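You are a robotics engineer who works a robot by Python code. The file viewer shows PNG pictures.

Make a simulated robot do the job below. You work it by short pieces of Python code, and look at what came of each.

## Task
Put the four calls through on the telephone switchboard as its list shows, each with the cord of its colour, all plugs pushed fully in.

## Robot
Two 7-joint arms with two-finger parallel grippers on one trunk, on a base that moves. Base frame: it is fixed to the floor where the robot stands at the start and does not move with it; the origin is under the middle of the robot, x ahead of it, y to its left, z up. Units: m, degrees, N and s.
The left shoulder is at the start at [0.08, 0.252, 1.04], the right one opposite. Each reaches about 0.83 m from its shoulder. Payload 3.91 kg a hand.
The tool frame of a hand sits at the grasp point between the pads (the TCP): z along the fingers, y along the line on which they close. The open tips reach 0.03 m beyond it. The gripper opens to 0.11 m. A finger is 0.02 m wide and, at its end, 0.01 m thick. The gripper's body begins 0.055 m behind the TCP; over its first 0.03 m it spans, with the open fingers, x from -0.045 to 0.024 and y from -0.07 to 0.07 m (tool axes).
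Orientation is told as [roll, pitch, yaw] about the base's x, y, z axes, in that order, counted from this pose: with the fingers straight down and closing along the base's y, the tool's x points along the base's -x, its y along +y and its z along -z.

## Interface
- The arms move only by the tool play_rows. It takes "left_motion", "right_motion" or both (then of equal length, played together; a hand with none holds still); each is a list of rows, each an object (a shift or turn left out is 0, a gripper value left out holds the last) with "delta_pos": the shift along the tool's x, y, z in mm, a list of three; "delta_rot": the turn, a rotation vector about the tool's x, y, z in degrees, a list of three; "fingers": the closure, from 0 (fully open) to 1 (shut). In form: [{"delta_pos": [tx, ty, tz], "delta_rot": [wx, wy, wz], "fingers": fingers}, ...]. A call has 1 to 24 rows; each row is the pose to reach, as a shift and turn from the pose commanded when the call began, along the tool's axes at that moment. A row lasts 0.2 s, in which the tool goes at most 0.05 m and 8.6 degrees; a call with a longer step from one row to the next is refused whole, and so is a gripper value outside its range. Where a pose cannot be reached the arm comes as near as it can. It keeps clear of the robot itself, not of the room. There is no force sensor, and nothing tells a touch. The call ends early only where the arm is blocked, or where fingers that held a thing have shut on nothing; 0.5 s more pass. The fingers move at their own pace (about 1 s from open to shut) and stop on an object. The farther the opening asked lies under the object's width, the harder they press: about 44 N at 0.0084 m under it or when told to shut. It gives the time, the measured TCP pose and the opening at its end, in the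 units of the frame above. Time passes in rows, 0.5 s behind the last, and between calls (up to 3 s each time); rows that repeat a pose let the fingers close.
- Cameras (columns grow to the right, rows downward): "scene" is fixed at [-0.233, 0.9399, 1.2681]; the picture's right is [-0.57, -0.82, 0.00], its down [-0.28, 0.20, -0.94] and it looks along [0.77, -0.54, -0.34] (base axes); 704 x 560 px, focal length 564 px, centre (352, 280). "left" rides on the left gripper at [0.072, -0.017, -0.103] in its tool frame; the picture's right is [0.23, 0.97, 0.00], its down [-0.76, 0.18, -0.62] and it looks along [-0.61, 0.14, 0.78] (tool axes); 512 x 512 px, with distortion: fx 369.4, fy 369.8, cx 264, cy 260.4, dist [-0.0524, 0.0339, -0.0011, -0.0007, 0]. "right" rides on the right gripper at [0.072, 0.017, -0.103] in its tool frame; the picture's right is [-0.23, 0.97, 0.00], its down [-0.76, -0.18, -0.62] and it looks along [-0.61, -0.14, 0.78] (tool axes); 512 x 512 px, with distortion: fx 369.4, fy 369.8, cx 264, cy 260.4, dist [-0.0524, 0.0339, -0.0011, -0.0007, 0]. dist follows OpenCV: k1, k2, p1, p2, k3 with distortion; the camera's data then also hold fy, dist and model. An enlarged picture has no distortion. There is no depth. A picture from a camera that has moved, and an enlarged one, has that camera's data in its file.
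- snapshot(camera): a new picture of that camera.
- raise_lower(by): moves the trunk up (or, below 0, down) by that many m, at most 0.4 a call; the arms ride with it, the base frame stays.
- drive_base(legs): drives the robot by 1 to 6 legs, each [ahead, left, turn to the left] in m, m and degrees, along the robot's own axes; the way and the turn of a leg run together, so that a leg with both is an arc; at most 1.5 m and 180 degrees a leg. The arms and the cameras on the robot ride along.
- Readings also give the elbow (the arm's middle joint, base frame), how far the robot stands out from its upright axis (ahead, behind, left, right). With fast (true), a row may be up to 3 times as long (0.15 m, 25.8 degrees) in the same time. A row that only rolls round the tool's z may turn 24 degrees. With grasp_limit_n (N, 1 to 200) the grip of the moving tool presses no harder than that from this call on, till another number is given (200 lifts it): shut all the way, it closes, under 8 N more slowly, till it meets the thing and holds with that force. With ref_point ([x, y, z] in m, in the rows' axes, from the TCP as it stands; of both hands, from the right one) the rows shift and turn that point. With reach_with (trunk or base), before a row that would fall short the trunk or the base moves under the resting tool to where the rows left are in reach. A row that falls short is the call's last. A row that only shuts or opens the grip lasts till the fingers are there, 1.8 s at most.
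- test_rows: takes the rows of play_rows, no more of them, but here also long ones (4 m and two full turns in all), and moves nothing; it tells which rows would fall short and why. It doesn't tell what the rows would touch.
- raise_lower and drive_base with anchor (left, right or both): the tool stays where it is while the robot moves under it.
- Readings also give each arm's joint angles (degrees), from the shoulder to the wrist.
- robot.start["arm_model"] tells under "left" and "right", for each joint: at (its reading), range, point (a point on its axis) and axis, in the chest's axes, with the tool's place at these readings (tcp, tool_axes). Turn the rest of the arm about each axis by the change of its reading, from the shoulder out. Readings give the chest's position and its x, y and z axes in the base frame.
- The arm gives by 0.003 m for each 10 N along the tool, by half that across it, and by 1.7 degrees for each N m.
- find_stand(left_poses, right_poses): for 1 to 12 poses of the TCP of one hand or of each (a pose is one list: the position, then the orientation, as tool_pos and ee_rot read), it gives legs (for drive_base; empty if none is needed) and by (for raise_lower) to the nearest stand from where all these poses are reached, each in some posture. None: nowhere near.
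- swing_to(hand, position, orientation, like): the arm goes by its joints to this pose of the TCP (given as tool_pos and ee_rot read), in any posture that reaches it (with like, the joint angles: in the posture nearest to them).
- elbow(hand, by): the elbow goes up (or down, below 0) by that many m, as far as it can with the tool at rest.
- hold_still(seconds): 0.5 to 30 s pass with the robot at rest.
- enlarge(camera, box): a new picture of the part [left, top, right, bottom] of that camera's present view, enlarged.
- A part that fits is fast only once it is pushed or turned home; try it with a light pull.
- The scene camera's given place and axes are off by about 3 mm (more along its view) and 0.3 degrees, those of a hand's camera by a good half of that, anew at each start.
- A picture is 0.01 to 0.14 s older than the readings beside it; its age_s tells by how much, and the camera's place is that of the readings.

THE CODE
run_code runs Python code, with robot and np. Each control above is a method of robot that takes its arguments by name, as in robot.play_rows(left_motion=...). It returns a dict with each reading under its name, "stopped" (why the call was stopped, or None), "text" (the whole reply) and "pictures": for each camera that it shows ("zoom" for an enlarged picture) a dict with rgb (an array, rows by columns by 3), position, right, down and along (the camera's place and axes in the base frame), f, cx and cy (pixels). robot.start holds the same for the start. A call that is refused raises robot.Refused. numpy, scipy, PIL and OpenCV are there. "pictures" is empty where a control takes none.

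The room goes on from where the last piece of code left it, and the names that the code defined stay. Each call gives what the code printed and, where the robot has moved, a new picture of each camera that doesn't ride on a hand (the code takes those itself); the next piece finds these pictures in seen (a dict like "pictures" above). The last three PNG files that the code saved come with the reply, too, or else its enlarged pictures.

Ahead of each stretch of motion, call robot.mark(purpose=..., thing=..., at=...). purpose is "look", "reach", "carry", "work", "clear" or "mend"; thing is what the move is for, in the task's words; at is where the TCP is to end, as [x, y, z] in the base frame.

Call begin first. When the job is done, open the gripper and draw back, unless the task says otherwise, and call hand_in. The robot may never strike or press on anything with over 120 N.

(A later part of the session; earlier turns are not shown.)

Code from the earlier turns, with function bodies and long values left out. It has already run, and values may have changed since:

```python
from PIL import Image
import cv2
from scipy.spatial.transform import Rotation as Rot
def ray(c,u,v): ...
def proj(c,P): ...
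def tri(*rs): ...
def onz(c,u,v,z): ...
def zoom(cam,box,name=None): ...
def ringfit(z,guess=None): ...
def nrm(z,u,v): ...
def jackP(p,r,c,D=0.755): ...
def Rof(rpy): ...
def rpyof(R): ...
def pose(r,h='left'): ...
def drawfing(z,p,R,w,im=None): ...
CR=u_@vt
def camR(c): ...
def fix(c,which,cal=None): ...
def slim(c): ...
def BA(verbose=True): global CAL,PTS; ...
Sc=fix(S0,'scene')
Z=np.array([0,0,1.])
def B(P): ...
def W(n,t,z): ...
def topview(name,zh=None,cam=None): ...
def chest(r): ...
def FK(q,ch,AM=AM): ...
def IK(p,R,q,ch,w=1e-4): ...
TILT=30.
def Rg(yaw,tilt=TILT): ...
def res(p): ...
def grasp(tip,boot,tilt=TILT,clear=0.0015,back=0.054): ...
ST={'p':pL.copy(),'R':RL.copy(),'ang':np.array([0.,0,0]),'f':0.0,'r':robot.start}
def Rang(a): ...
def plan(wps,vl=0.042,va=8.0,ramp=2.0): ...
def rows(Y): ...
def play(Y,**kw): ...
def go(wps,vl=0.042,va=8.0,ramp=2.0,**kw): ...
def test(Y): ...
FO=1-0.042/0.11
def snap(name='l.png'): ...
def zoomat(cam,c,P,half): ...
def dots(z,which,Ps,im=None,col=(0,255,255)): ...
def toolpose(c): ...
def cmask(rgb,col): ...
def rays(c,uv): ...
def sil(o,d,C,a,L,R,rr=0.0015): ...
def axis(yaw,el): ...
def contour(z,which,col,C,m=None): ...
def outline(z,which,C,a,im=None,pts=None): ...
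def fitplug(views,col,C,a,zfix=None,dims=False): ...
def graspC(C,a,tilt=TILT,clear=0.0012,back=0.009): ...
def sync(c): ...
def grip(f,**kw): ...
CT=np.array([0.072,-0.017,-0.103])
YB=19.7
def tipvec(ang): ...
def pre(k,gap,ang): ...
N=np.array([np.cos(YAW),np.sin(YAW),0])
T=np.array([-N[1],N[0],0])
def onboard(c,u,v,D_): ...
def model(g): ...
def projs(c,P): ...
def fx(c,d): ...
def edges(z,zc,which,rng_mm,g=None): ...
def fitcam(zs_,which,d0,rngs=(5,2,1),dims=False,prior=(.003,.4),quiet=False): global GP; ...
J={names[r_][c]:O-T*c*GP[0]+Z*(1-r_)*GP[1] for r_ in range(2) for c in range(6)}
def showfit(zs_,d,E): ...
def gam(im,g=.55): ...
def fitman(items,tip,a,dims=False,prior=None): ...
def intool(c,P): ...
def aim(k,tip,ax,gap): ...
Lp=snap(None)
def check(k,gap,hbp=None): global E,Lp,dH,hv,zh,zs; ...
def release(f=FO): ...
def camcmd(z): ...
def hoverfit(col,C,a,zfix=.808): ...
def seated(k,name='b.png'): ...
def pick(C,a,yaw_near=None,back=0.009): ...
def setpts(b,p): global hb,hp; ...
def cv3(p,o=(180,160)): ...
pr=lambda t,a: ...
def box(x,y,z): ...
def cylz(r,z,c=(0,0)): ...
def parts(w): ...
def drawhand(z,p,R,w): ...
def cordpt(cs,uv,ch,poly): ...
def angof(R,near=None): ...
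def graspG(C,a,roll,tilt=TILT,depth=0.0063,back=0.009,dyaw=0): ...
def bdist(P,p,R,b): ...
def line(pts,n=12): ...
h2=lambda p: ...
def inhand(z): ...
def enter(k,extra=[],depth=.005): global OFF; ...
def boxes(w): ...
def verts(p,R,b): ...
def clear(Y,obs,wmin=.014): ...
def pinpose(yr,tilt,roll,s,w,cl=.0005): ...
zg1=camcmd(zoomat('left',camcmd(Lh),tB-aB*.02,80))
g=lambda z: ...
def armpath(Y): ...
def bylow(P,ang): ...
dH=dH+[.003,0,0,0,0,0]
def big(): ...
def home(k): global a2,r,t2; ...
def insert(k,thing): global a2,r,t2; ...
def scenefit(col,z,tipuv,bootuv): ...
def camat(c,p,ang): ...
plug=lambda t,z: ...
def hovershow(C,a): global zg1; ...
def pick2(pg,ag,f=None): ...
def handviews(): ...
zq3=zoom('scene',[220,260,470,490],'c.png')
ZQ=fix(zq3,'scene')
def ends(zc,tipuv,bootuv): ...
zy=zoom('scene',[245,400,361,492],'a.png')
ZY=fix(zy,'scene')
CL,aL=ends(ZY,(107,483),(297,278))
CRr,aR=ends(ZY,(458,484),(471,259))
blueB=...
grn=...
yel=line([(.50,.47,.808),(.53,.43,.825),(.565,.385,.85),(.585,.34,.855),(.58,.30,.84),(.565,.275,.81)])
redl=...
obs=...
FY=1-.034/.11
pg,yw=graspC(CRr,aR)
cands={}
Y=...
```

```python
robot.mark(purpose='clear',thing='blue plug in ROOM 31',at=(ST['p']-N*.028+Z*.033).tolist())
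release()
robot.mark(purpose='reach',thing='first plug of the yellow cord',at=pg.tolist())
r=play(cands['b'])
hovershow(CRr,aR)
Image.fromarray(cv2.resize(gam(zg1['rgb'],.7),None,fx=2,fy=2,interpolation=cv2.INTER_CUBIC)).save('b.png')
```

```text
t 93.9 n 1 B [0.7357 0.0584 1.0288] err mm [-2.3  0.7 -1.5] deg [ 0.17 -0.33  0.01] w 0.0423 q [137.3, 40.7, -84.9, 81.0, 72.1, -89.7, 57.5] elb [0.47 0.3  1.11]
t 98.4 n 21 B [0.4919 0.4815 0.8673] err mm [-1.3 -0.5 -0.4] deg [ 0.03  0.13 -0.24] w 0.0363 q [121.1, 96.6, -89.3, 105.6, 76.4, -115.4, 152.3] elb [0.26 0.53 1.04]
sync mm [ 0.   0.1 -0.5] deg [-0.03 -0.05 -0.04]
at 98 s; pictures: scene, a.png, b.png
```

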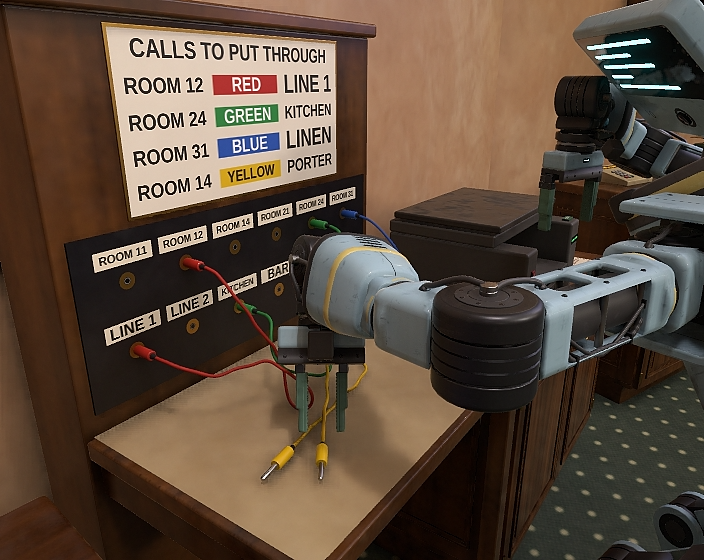

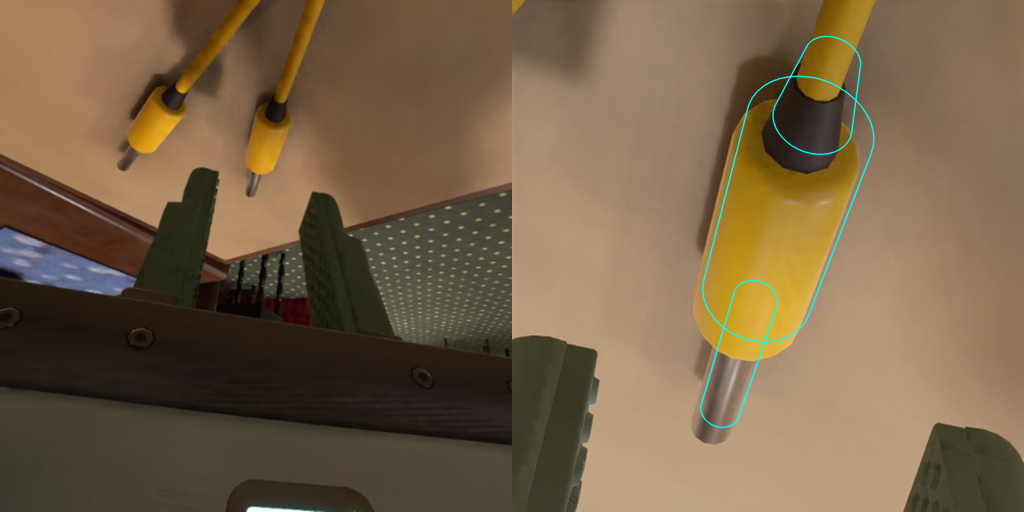

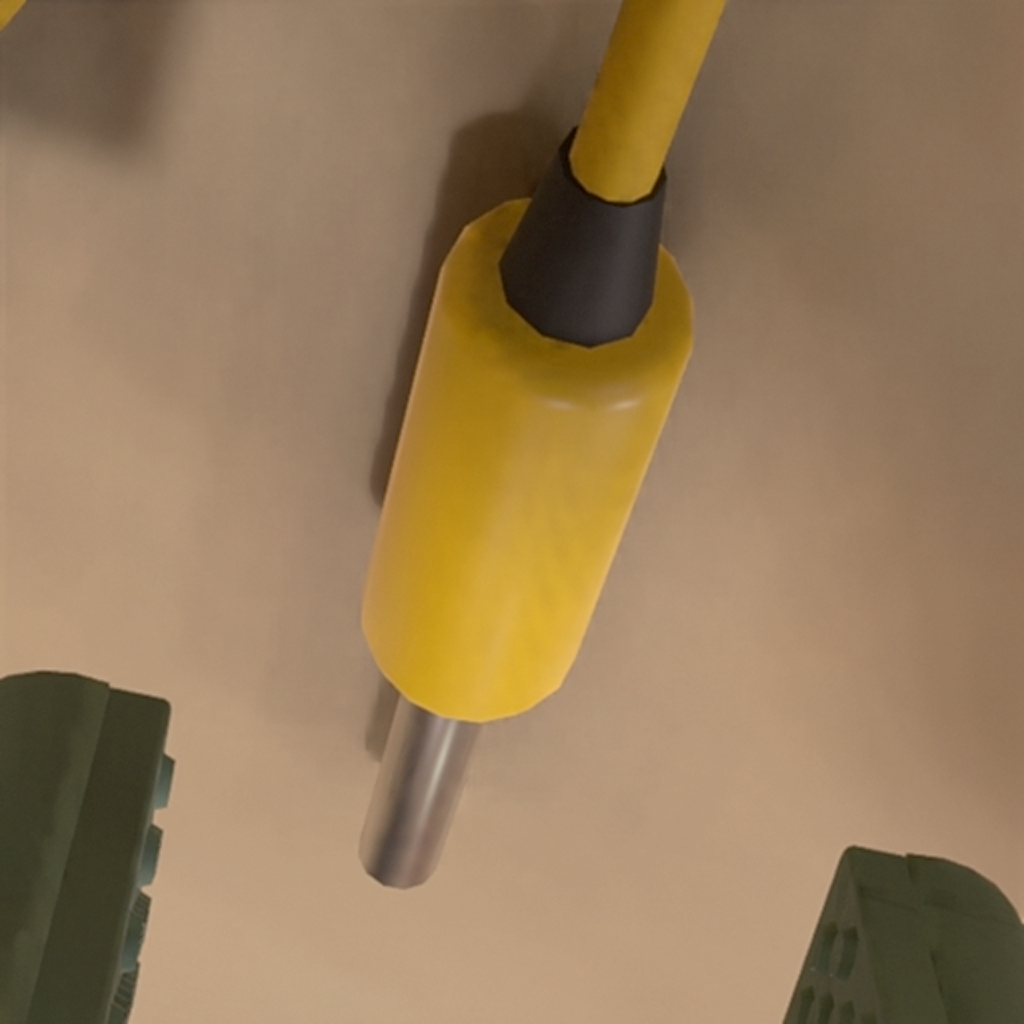

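```python
ZG=fix(zg1,'left')
it2=[(ZG,h2([(525,199),(468,226),(442,268),(403,430),(363,620),(380,668),(420,707),(478,722),(525,711),(560,686),(625,525),(690,355),(691,300),(668,253)]),'b'),(ZG,h2([(399,702),(380,770),(359,850),(375,880),(405,888),(430,877),(455,800),(479,730)]),'p')]
t1,a1,_=fitman(it2,CRr+aR*.046,aR); t1,a1,_=fitman(it2,t1,a1,prior=lambda t,a:[(t[2]-.8092)/.0003,a[2]/.005])
C2=t1-a1*.046; print(B(C2-CRr))
pg,yw=graspC(C2,a1)
OFF=W(.0085,-.008,-.0018); ang=np.array([YB+.3,TILT,0]); pt=pre('R14',0.012,ang)+OFF
sv=dict(ST); ST.update(p=pg,ang=np.array([yw,TILT,0]),f=1.)
Yc=plan([(pg+Z*.035,[yw-8,TILT-2,0],None),(W(.56,.47,.97),[YB+62,26,0],None),(W(.635,.375,1.03),[YB+15,TILT,0],None),(pt,ang,None)]); ST.update(sv)
obs.pop('yel'); clear(Yc,obs); t=test(np.vstack([np.r_[pg,yw,TILT,0,1],Yc]))
assert 'every row' in t['text'] and np.linalg.norm(C2-CRr)<.006
zf=zoom('scene',[265,310,381,402],'d.png')
r=pick2(pg,[yw,TILT,0])
robot.mark(purpose='carry',thing='yellow plug to ROOM 14',at=pt.tolist())
r=play(Yc)
dH[0]=.009
t2,a2=check('R14',.012); big()
```

```text
tip B [0.4565 0.533  0.8101] yaw,el [146.29  -0.26] dims [32.5  7.3 29.8  3. ] rms 0.7
tip B [0.4562 0.5334 0.8098] yaw,el [146.26  -0.07] dims [32.5  7.3 29.8  3. ] rms 0.79
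[-0.0005  0.0022  0.0018]
18 {'wall': (0.0465, 'f-', 17), 'desk': (0.0144, 'f+', 0), 'blue': (0.206, 'f-', 17), 'grn': (0.0626, 'cam', 0), 'red': (0.0377, 'cam', 0), 'R24': (0.1612, 'body', 17), 'R31': (0.2507, 'body', 17), 'YL': (0.0171, 'f-', 0)}
every row is in reach
t 100.2 n 5 B [0.4912 0.4858 0.8317] err mm [-1.5  1.7 -1. ] deg [0.08 0.06 0.14] w 0.013 q [117.5, 96.3, -92.1, 104.9, 75.6, -109.2, 153.7] elb [0.27 0.52 1.04]
t 104.2 n 18 B [0.6974 0.3577 1.0294] err mm [-0.3  0.5 -0.5] deg [ 0.  -0.3 -0.1] w 0.013 q [128.9, 79.0, -69.5, 91.7, 75.8, -89.7, 29.7] elb [0.35 0.48 1.06]
sync mm [-1.4  1.  -0.4] deg [-0.14 -0.38 -0.02]
left n [70, 28, 77, 71, 93, 110] rms 0.25 d mm [ 8.5  0.7 -4.6] deg [ 0.13 -0.02  0.24] sd [0.07 0.07 0.03] 
tip B [0.751  0.3658 1.0078] yaw,el [20.6   0.39] dims [32.5  7.3 29.8  3. ] rms 0.49
jack-tip [ 9.2583 -0.7828  0.5186]
at 104 s; pictures: scene, a.png, b.png, c.png
```

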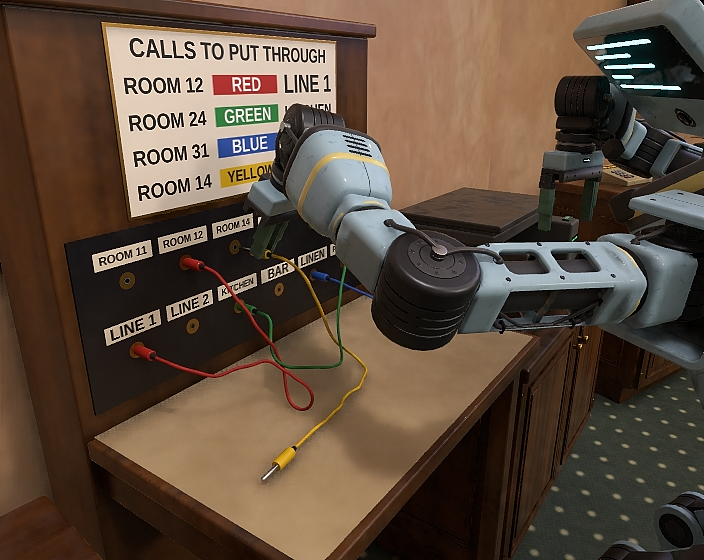

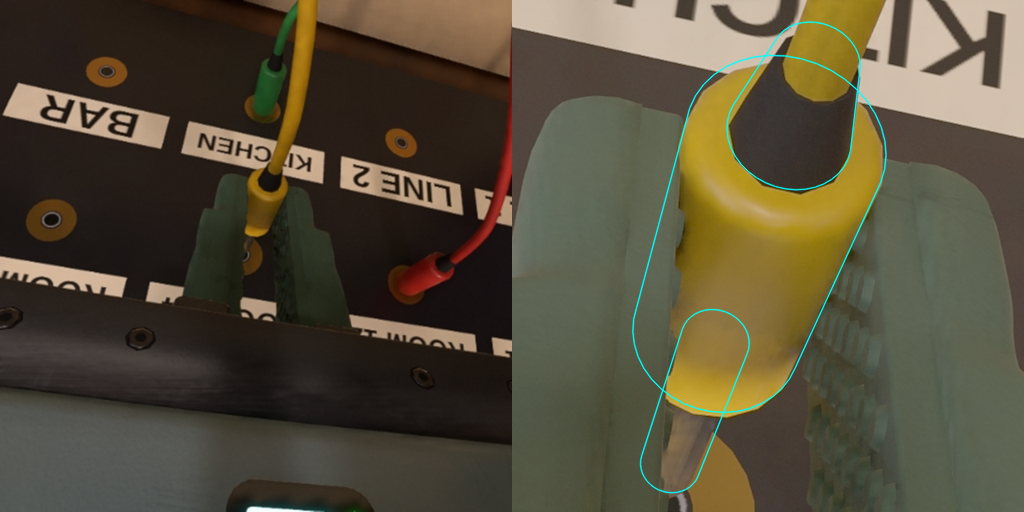

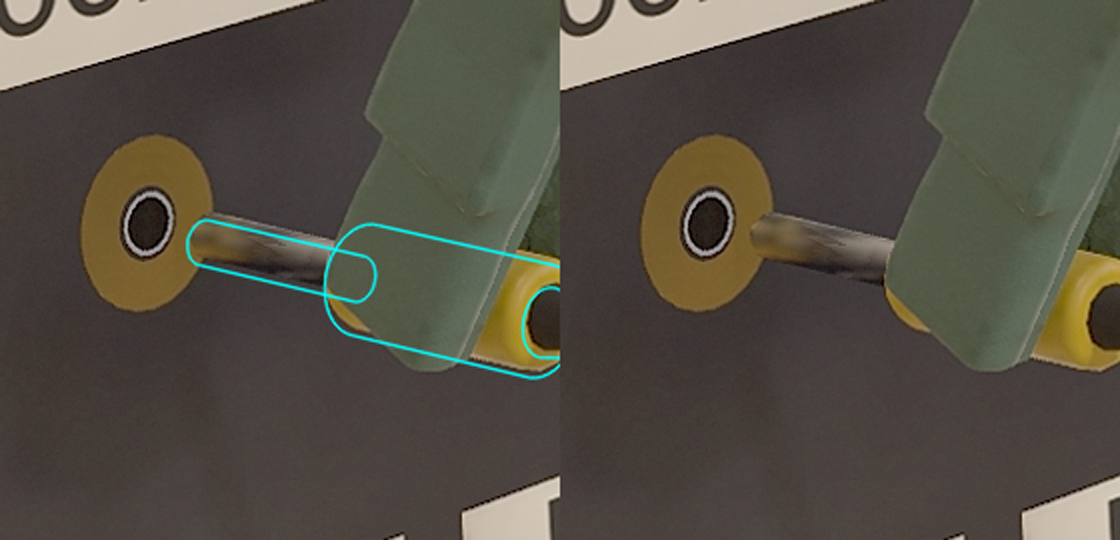

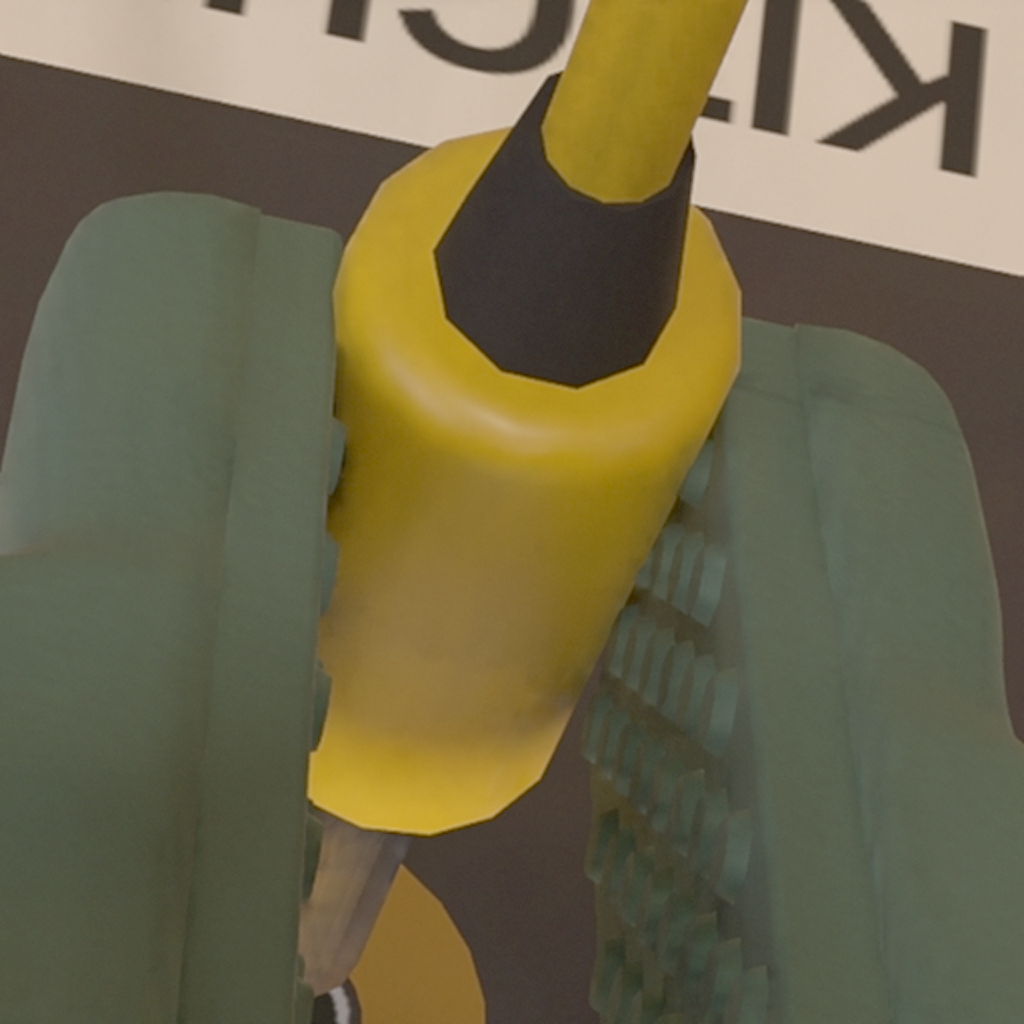

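```python
setpts([(505,129),(445,141),(384,182),(346,245),(333,300),(694,207),(712,224),(740,290),(741,362),(698,462),(640,572),(578,702),(542,780),(492,819),(430,835),(360,828),(312,801)],[(411,840),(385,905),(360,960),(345,983),(316,996)])
insert('R14','yellow plug into ROOM 14')
Image.fromarray(drawhand(zf,W(.4932,.482,.8677),Rg(146.2),.034)).save('c.png')
```

```text
tip B [0.7507 0.3653 1.0085] yaw,el [20.15  0.19] dims [32.5  7.3 29.8  3. ] rms 0.58
jack-tip [ 9.4761 -0.2594 -0.1487]
OFF [ 0.006  -0.0083 -0.0019]
t 106.0 n 6 B [0.7119 0.3578 1.0298] err mm [-0.4  0.4 -0.2] deg [0.09 0.01 0.2 ] w 0.013 q [128.8, 76.6, -69.3, 87.6, 75.3, -89.7, 27.4] elb [0.37 0.47 1.06]
sync mm [-1.8  1.6  0.1] deg [ 0.02 -0.07 -0.01]
left n [72, 26, 56, 61, 121, 104] rms 0.26 d mm [ 8.4  0.2 -5.2] deg [ 0.27 -0.06  0.21] sd [0.06 0.06 0.03] 
tip B [0.764  0.3652 1.0079] yaw,el [19.68 -0.44] dims [32.5  7.3 29.8  3. ] rms 0.58
jack-tip [-3.8307 -0.2002  0.3985]
t 107.5 n 7 B [0.7383 0.3582 1.0303] err mm [-8.2  0.8  0.3] deg [ 0.09  1.11 -0.  ] w 0.013 q [128.8, 71.3, -68.9, 78.4, 74.0, -89.9, 23.3] elb [0.39 0.45 1.06]
sync mm [-8.3  2.   0.1] deg [-0.03  1.24 -0.07]
left n [50, 22, 46, 45, 126, 108] rms 0.29 d mm [ 8.3 -0.5 -6.7] deg [ 0.1  -0.06  0.23] sd [0.05 0.05 0.03] 
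tip B [0.7898 0.3652 1.0072] yaw,el [19.63 -1.57] dims [32.5  7.3 29.8  3. ] rms 0.58
jack-tip [-29.5612  -0.1831   1.1185]
t 108.6 n 4 B [0.7372 0.3588 1.03  ] err mm [0.6 1.4 0. ] deg [ 0.    0.01 -0.05] w 0.013 q [128.4, 72.6, -68.6, 80.7, 73.8, -89.0, 24.4] elb [0.38 0.46 1.06]
sync mm [-0.6  1.8 -1.5] deg [-0.03  0.03  0.  ]
left n [49, 24, 48, 43, 126, 97] rms 0.29 d mm [ 7.9  1.3 -5.6] deg [ 0.17 -0.03  0.26] sd [0.05 0.05 0.03] 
tip B [0.7898 0.3652 1.0077] yaw,el [19.7  -0.45] dims [32.5  7.3 29.8  3. ] rms 0.58
jack-tip [-29.5364  -0.1868   0.6068]
at 109 s; pictures: scene, a.png, b.png, c.png
```

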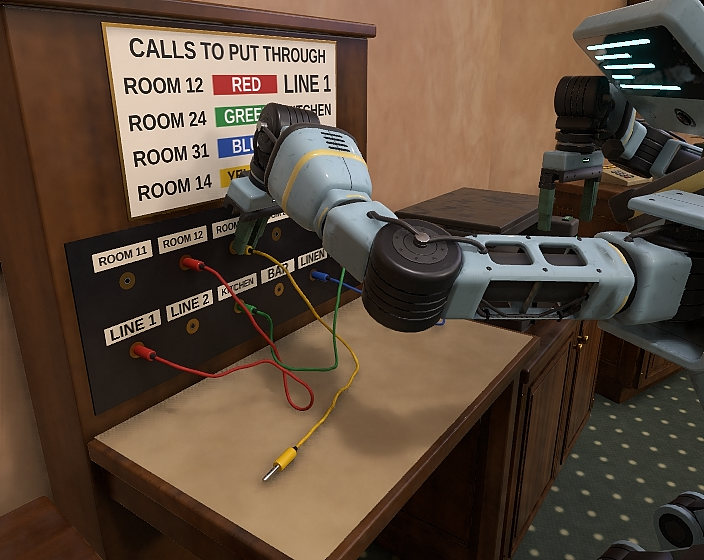

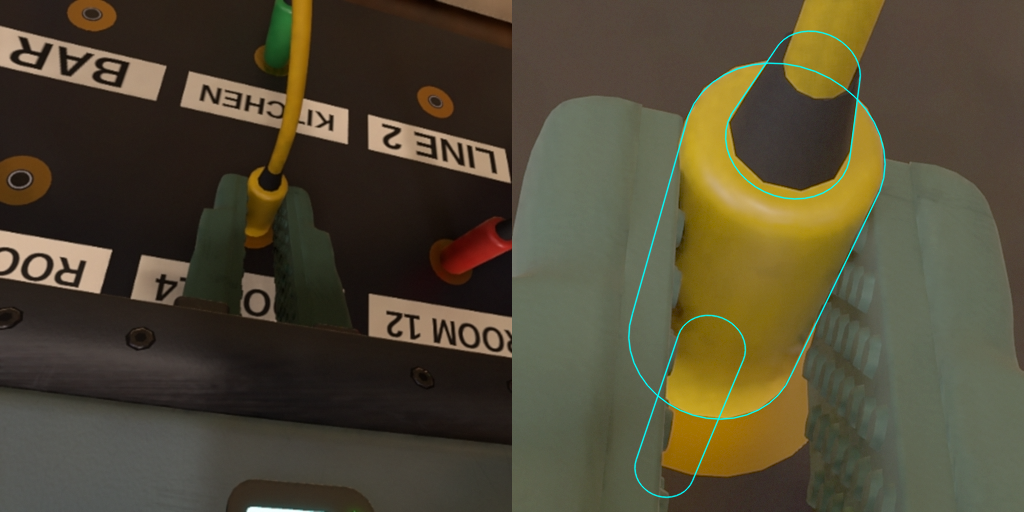

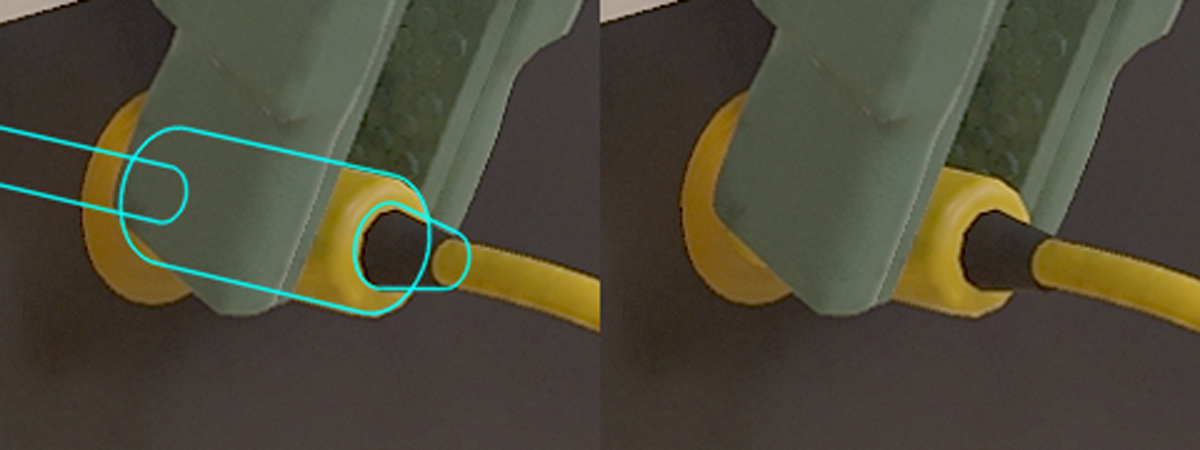

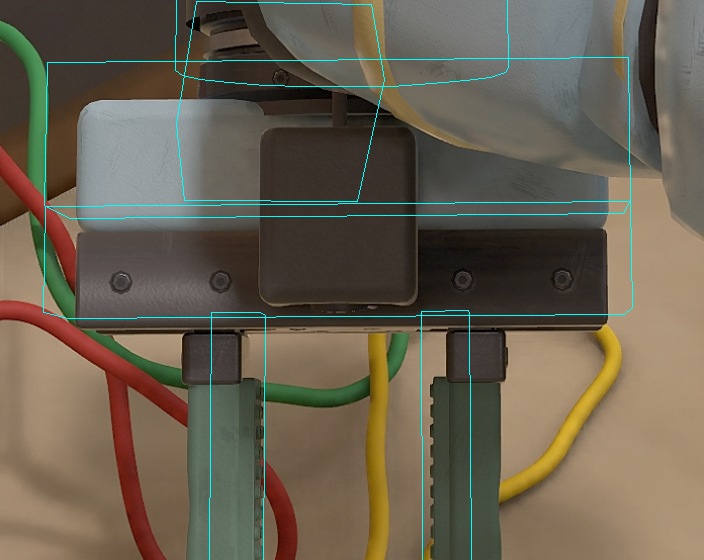

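```python
def boxes(w):
    I=np.eye(3)
    return {'body':(np.array([0,0,-.079]),np.array([.02,.057,.024]),I),'bump':(np.array([-.0225,0,-.079]),np.array([.0225,.018,.022]),I),'f+':(np.array([0,w/2+.005,-.013]),np.array([.01,.005,.043]),I),'f-':(np.array([0,-w/2-.005,-.013]),np.array([.01,.005,.043]),I),
      'j7':(np.array([0,0,-.165]),np.array([.04,.04,.062]),I),'cam':(CT+CR@np.array([0,0,-.012]),np.array([.017,.017,.014]),CR),'brk':(np.array([.055,-.013,-.12]),np.array([.03,.018,.015]),I)}
zy=zoom('scene',[245,400,361,492],'a.png')
def ont(uv,t_):
    o,d=ray(Sc,*uv); return B(o+d*(t_-o@T)/(d@T))
for uv in [(258,251),(285,270),(312,308),(345,345),(358,368),(340,400),(320,425)]: print(uv,ont(uv,.357),ont(uv,.33),B(onz(Sc,*uv,.805)))
yel=line([(.726,.357,1.005),(.68,.355,.992),(.62,.35,.94),(.565,.34,.875),(.54,.34,.835),(.54,.395,.805),(.535,.45,.805)])
obs={'blue':(blueB,.0025),'grn':(grn,.0025),'yel':(yel,.0025),'red':(redl,.0025),'R24':plug(.157,1.007),'R31':plug(.057,1.007),'R12':plug(.457,1.007),'LINEN':plug(.157,.902)}
pg,yw=graspC(CL,aL); clear([np.r_[pg,yw,TILT,0,FO]],obs)
sv=dict(ST); ST['f']=FO
Y1=plan([(ST['p']-N*.028+Z*.035,None,None),(W(.60,.45,1.02),[YB+45,28,0],None),(pg+Z*.04,[yw,TILT,0],FO)]); clear(Y1,obs)
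OFF=W(.0085,-.0155,-.004)
def carryP(pg,yw,roll):
    sv=dict(ST); ST.update(p=pg,ang=np.array([yw,TILT,0]),f=1.)
    ang=np.array([YB,TILT,roll]); pt=pre('PORTER',0.014,ang)+OFF
    Yc=plan([(pg+Z*.035,[yw-8,TILT,0],None),(W(.55,.40,.985),[YB+45,TILT,2],None),(W(.60,.15,1.03),[YB+5,TILT,22],None),(W(.635,.005,.995),[YB,TILT,roll-10],None),(pt-T*.035-N*.012+Z*.012,ang,None),(pt,ang,None)]); ST.update(sv)
    return Yc,pt,ang
ST.update(sv)
for roll in (55,62):
    Yc,pt,ang=carryP(pg,yw,roll); fin=np.r_[pt+N*.05,ang,1]; print('roll',roll); clear(Yc,obs); clear([np.r_[pt+N*.044,ang,FO]],obs)
    t=test(np.vstack([Y1,np.r_[pg,yw,TILT,0,1],Yc,fin]))
```

```text
(258, 251) [0.7172 0.357  1.0077] [0.7448 0.33   0.9962] [ 1.2022 -0.1178  0.805 ]
(285, 270) [0.6613 0.357  0.987 ] [0.6864 0.33   0.9746] [ 1.0281 -0.0378  0.805 ]
(312, 308) [0.6093 0.357  0.9364] [0.6321 0.33   0.9217] [0.8128 0.1158 0.805 ]
(345, 345) [0.5475 0.357  0.8919] [0.5675 0.33   0.8752] [0.6518 0.2164 0.805 ]
(358, 368) [0.5239 0.357  0.861 ] [0.5428 0.33   0.8429] [0.5827 0.2733 0.805 ]
(340, 400) [0.5579 0.357  0.7942] [0.5784 0.33   0.7732] [0.5474 0.3708 0.805 ]
(320, 425) [0.5994 0.357  0.7323] [0.6217 0.33   0.7085] [0.5312 0.4394 0.805 ]
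1 {'wall': (0.1748, 'body', 0), 'desk': (0.0012, 'f-', 0), 'blue': (0.228, 'cam', 0), 'grn': (0.0591, 'cam', 0), 'yel': (0.0266, 'cam', 0), 'red': (0.0297, 'cam', 0), 'R24': (0.251, 'j7', 0), 'R31': (0.3389, 'j7', 0), 'R12': (0.1476, 'j7', 0), 'LINEN': (0.2589, 'cam', 0)}
16 {'wall': (0.0148, 'f+', 0), 'desk': (0.0412, 'f+', 15), 'blue': (0.1982, 'f-', 0), 'grn': (0.0895, 'cam', 15), 'yel': (0.0207, 'f+', 0), 'red': (0.0509, 'f-', 6), 'R24': (0.1594, 'body', 0), 'R31': (0.25, 'body', 0), 'R12': (0.059, 'f+', 2), 'LINEN': (0.193, 'f-', 0)}
roll 55
23 {'wall': (0.0486, 'f+', 22), 'desk': (0.0142, 'f+', 0), 'blue': (0.0249, 'body', 22), 'grn': (0.0643, 'f-', 13), 'yel': (0.0292, 'cam', 0), 'red': (0.0428, 'cam', 0), 'R24': (0.0995, 'f+', 15), 'R31': (0.0522, 'body', 22), 'R12': (0.1432, 'body', 4), 'LINEN': (0.0831, 'f+', 22)}
1 {'wall': (0.0046, 'f+', 0), 'desk': (0.0717, 'f-', 0), 'blue': (0.0203, 'body', 0), 'grn': (0.1129, 'f+', 0), 'yel': (0.2863, 'f+', 0), 'red': (0.3536, 'f+', 0), 'R24': (0.1062, 'f+', 0), 'R31': (0.0281, 'body', 0), 'R12': (0.3783, 'f+', 0), 'LINEN': (0.0719, 'f+', 0)}
every row is in reach
roll 62
23 {'wall': (0.0486, 'f+', 22), 'desk': (0.0144, 'f-', 0), 'blue': (0.0285, 'f-', 16), 'grn': (0.064, 'f-', 13), 'yel': (0.0293, 'cam', 0), 'red': (0.0431, 'cam', 0), 'R24': (0.1006, 'f+', 14), 'R31': (0.0603, 'body', 22), 'R12': (0.1432, 'body', 4), 'LINEN': (0.0846, 'f+', 22)}
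1 {'wall': (0.0046, 'f+', 0), 'desk': (0.0706, 'f-', 0), 'blue': (0.0304, 'body', 0), 'grn': (0.1128, 'f+', 0), 'yel': (0.2883, 'f+', 0), 'red': (0.3566, 'f+', 0), 'R24': (0.106, 'f+', 0), 'R31': (0.0392, 'body', 0), 'R12': (0.3805, 'f+', 0), 'LINEN': (0.0754, 'f+', 0)}
every row is in reach
at 109 s; pictures: scene, a.png
```

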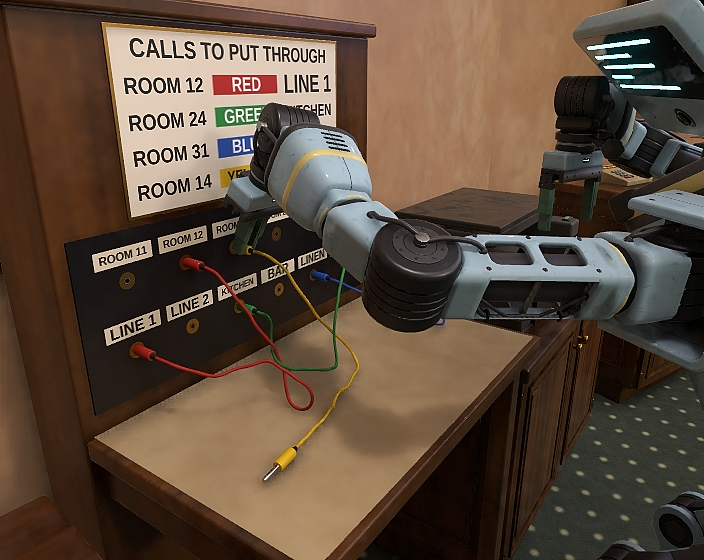

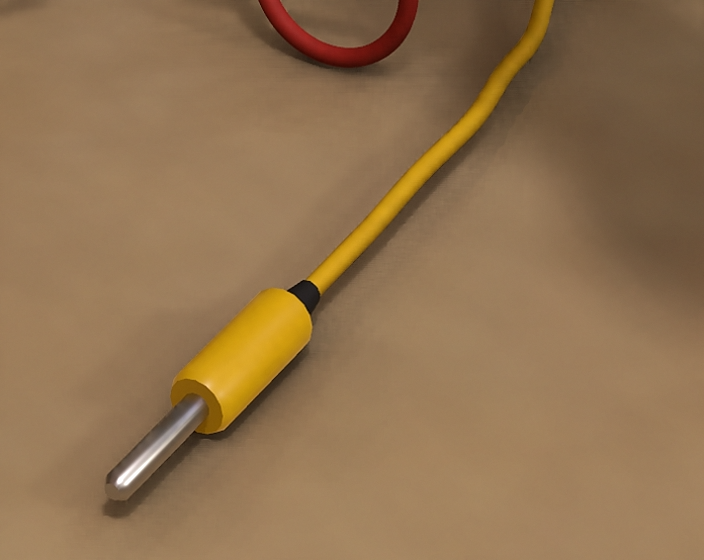

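```python
CL,aL=ends(fix(zy,'scene'),(117,491),(314,287)); CL=CL+aL*.002
pg,yw=graspC(CL,aL)
ST['f']=FO
Y1=plan([(ST['p']-N*.028+Z*.035,None,None),(W(.60,.45,1.02),[YB+45,28,0],None),(pg+Z*.04,[yw,TILT,0],FO)]); ST['f']=1.; clear(Y1,obs); t=test(Y1)
assert 'every row' in t['text']
robot.mark(purpose='clear',thing='yellow plug in ROOM 14',at=(ST['p']-N*.028+Z*.035).tolist())
release()
robot.mark(purpose='reach',thing='second plug of the yellow cord',at=pg.tolist())
r=play(Y1)
hovershow(CL,aL)
Image.fromarray(cv2.resize(gam(zg1['rgb'],.7),None,fx=2,fy=2,interpolation=cv2.INTER_CUBIC)).save('b.png')
```

```text
len 0.0734 C [0.5177 0.5268 0.808 ] rel yaw 98.87798234661403
16 {'wall': (0.0148, 'f+', 0), 'desk': (0.0412, 'f+', 15), 'blue': (0.1981, 'f-', 0), 'grn': (0.0955, 'cam', 15), 'yel': (0.0207, 'f+', 0), 'red': (0.0509, 'f-', 6), 'R24': (0.1593, 'body', 0), 'R31': (0.2499, 'body', 0), 'R12': (0.059, 'f+', 2), 'LINEN': (0.1929, 'f-', 0)}
every row is in reach
t 109.1 n 1 B [0.7353 0.3592 1.03  ] err mm [-1.3  1.8  0. ] deg [-0.   -0.09 -0.05] w 0.042 q [128.3, 72.8, -68.6, 81.0, 73.8, -89.0, 24.5] elb [0.38 0.46 1.06]
t 112.8 n 16 B [0.5189 0.5157 0.8715] err mm [-0.8  2.  -1.2] deg [ 0.03 -0.17  0.02] w 0.042 q [116.6, 100.1, -84.6, 107.3, 65.7, -105.3, 122.8] elb [0.25 0.53 1.05]
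sync mm [-0.8  0.9 -0.1] deg [ 0.06 -0.33 -0.06]
at 113 s; pictures: scene, a.png, b.png
```

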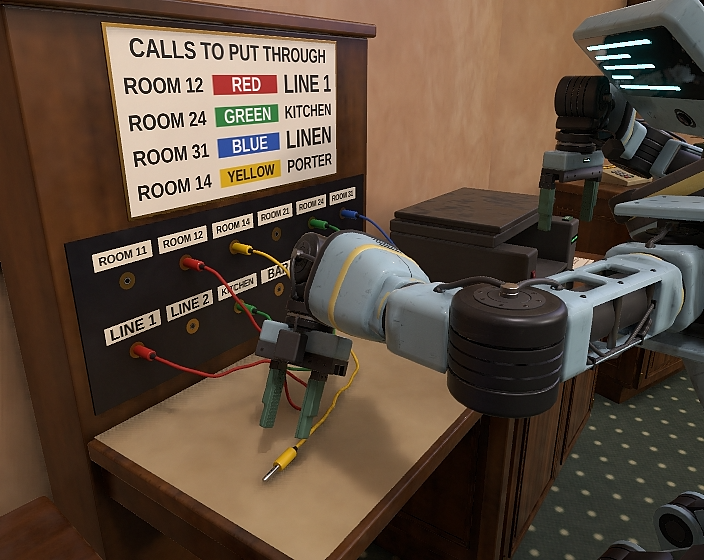

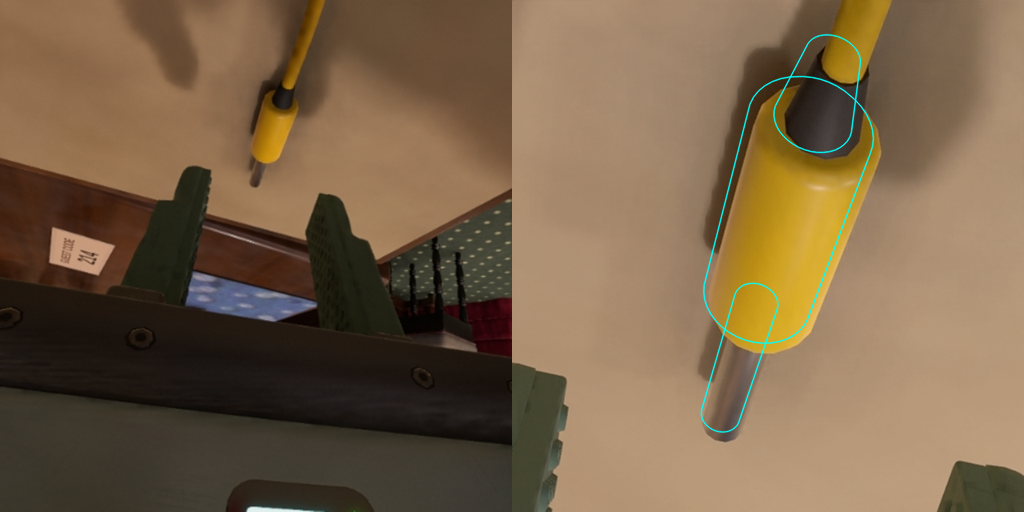

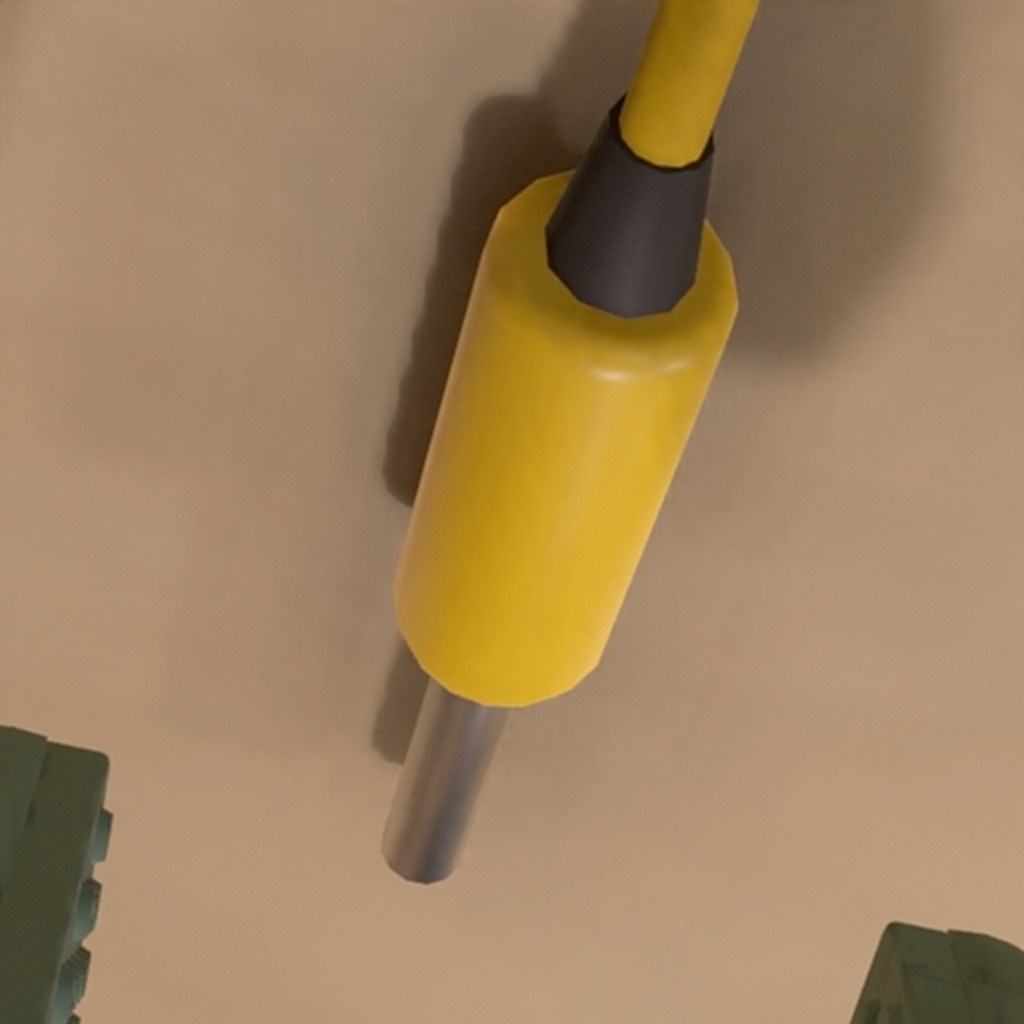

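```python
CL2=CL+np.cross(Z,aL)*.001+aL*.0005
pg,yw=graspC(CL2,aL); pg[2]+=.0003
Yc,pt,ang=carryP(pg,yw,55); clear(Yc,obs); t=test(np.vstack([np.r_[pg,yw,TILT,0,1],Yc,np.r_[pt+N*.055,ang,1]]))
assert 'every row' in t['text']
r=pick2(pg,[yw,TILT,0])
robot.mark(purpose='carry',thing='yellow plug to PORTER',at=pt.tolist())
r=play(Yc)
Lp=snap(None); M=camR(Lp)
dH=np.r_[M.T@W(-.0035,.0145,.003),dH[3:]]; print(dH)
t2,a2=check('PORTER',.014); big()
```

```text
22 {'wall': (0.0486, 'f+', 21), 'desk': (0.0149, 'f+', 0), 'blue': (0.0249, 'body', 21), 'grn': (0.0648, 'f-', 13), 'yel': (0.0339, 'cam', 0), 'red': (0.0483, 'cam', 0), 'R24': (0.0992, 'f+', 14), 'R31': (0.0522, 'body', 21), 'R12': (0.147, 'body', 4), 'LINEN': (0.0831, 'f+', 21)}
every row is in reach
t 114.6 n 5 B [0.5179 0.5154 0.833 ] err mm [-0.7  1.4  0. ] deg [ 0.13 -0.16 -0.08] w 0.0134 q [112.8, 99.7, -88.3, 107.0, 64.8, -98.8, 126.0] elb [0.25 0.53 1.04]
t 119.4 n 22 B [0.6956 0.0374 0.9148] err mm [-0.1  0.2 -0.6] deg [-0.12 -0.32 -0.18] w 0.0134 q [141.5, 15.3, -125.7, 77.7, 68.7, -104.6, 59.6] elb [0.48 0.16 1.12]
[ 0.0124 -0.0086  0.0021  0.0029 -0.0006  0.0045]
sync mm [-3.7  0.7 -2.3] deg [-0.24 -0.16 -0.13]
left n [0, 22, 56, 16, 212, 0] rms 0.28 d mm [16.2 -8.4  0.4] deg [-0.2  -0.01  0.18] sd [0.12 0.09 0.11] 
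tip B [0.7468 0.0715 0.9062] yaw,el [19.59  0.45] dims [32.5  7.3 29.8  3. ] rms 0.58
jack-tip [13.4008  0.1065 -0.6463]
at 120 s; pictures: scene, a.png, b.png, c.png
```

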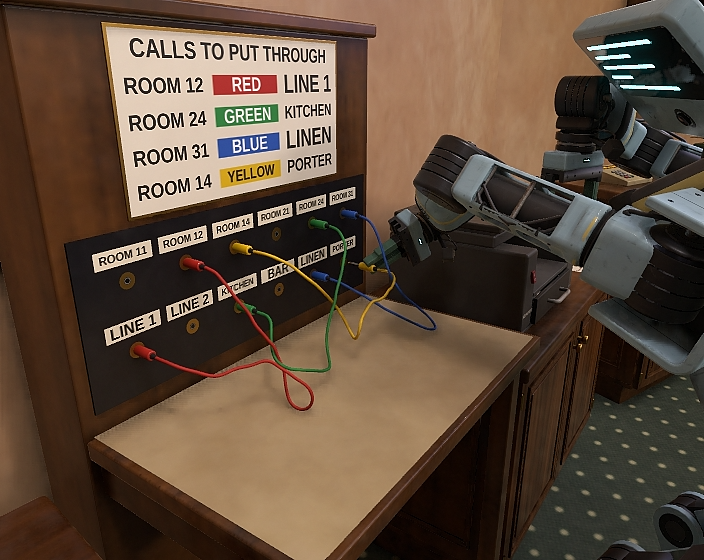

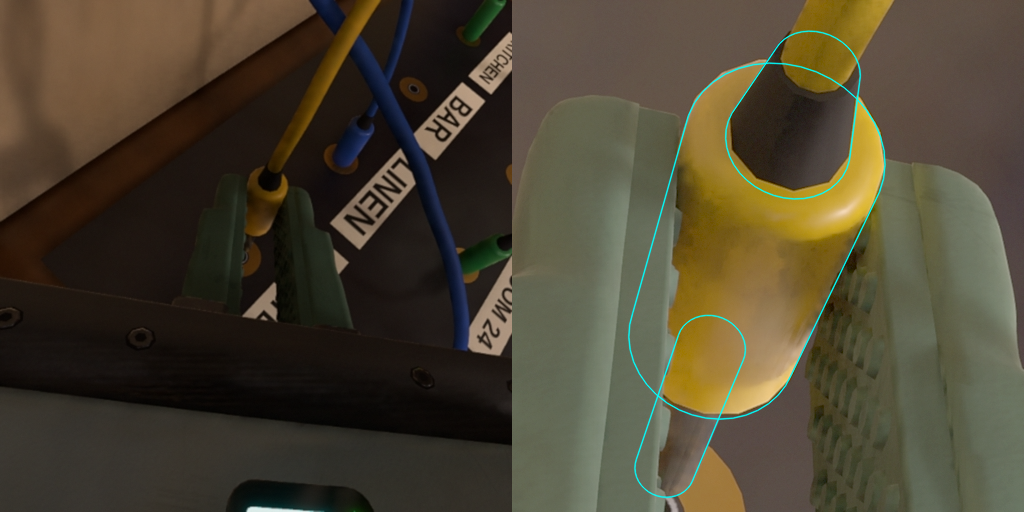

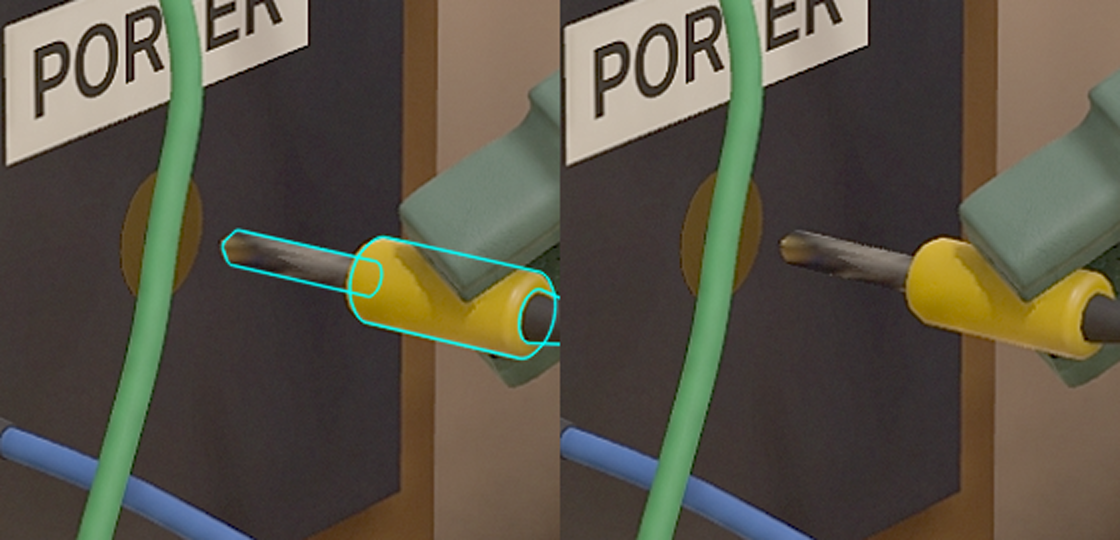

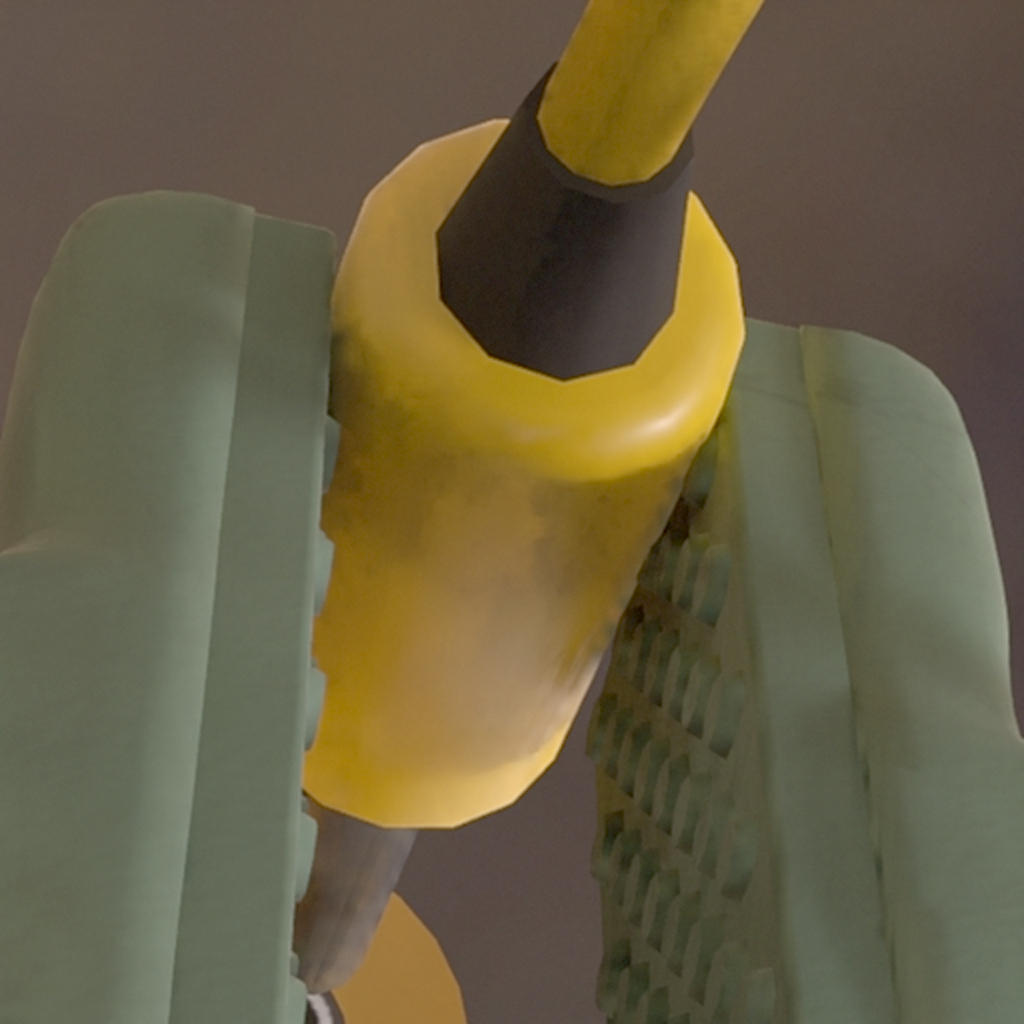

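```python
def aim(k,tip,ax,gap):
    ang=angof(Rot.from_rotvec(np.cross(ax,N)).as_matrix()@ST['R'])
    return ST['p']+tipvec(ST['ang'])+(J[k]-N*gap-tip)-tipvec(ang),ang
setpts([(497,119),(422,145),(368,196),(345,255),(332,305),(692,193),(736,262),(745,330),(732,385),(695,460),(640,575),(582,700),(557,758),(515,803),(452,827),(385,827),(320,802)],[(416,833),(391,895),(362,960),(345,982),(318,993)])
insert('PORTER','yellow plug into PORTER')
zq3=zoom('scene',[290,170,490,350],'c.png')
```

```text
tip B [0.7466 0.0717 0.9063] yaw,el [19.58  0.63] dims [32.5  7.3 29.8  3. ] rms 0.42
jack-tip [13.5707 -0.096  -0.6986]
OFF [ 0.0081 -0.0156 -0.0047]
t 121.2 n 7 B [0.7148 0.0363 0.9138] err mm [ 0.3 -0.7 -1.6] deg [ 0.01 -0.23 -0.36] w 0.0134 q [140.3, 14.3, -125.6, 72.2, 68.0, -102.9, 55.4] elb [0.48 0.16 1.12]
sync mm [-2.2  1.2 -0.9] deg [-0.13 -0.05 -0.22]
left n [0, 19, 53, 14, 177, 0] rms 0.28 d mm [ 15.7 -10.   -1.8] deg [-0.16 -0.05  0.18] sd [0.11 0.08 0.13] 
tip B [0.7644 0.0719 0.9056] yaw,el [19.61 -0.17] dims [32.5  7.3 29.8  3. ] rms 0.42
jack-tip [-4.1412 -0.2817 -0.0253]
t 122.9 n 7 B [0.7399 0.0366 0.9151] err mm [-8.5 -0.4 -0.3] deg [0.22 0.44 0.51] w 0.0134 q [138.3, 11.2, -127.1, 61.9, 68.8, -99.6, 49.7] elb [0.48 0.14 1.11]
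sync mm [-8.6  0.5 -0.3] deg [0.04 0.55 0.49]
left n [0, 11, 45, 0, 148, 0] rms 0.31 d mm [ 15.7 -10.7  -3.5] deg [-0.13  0.01  0.1 ] sd [0.11 0.07 0.15] 
tip B [0.7894 0.0718 0.9055] yaw,el [20.39 -0.71] dims [32.5  7.3 29.8  3. ] rms 0.42
jack-tip [-29.1817  -0.1976   0.0703]
t 123.9 n 4 B [0.7399 0.0377 0.9146] err mm [ 1.4  0.7 -0.8] deg [ 0.14 -0.18 -0.23] w 0.0134 q [138.9, 12.2, -127.0, 64.6, 67.9, -99.5, 51.2] elb [0.48 0.14 1.11]
sync mm [-0.7  1.6 -1.4] deg [-0.22 -0.18 -0.27]
left n [0, 11, 45, 0, 136, 0] rms 0.28 d mm [15.6 -9.4 -2.5] deg [-0.12  0.03  0.25] sd [0.12 0.08 0.16] 
tip B [0.7894 0.0717 0.9056] yaw,el [19.64 -0.04] dims [32.5  7.3 29.8  3. ] rms 0.42
jack-tip [-29.1931  -0.0841  -0.0692]
at 124 s; pictures: scene, a.png, b.png, c.png
```

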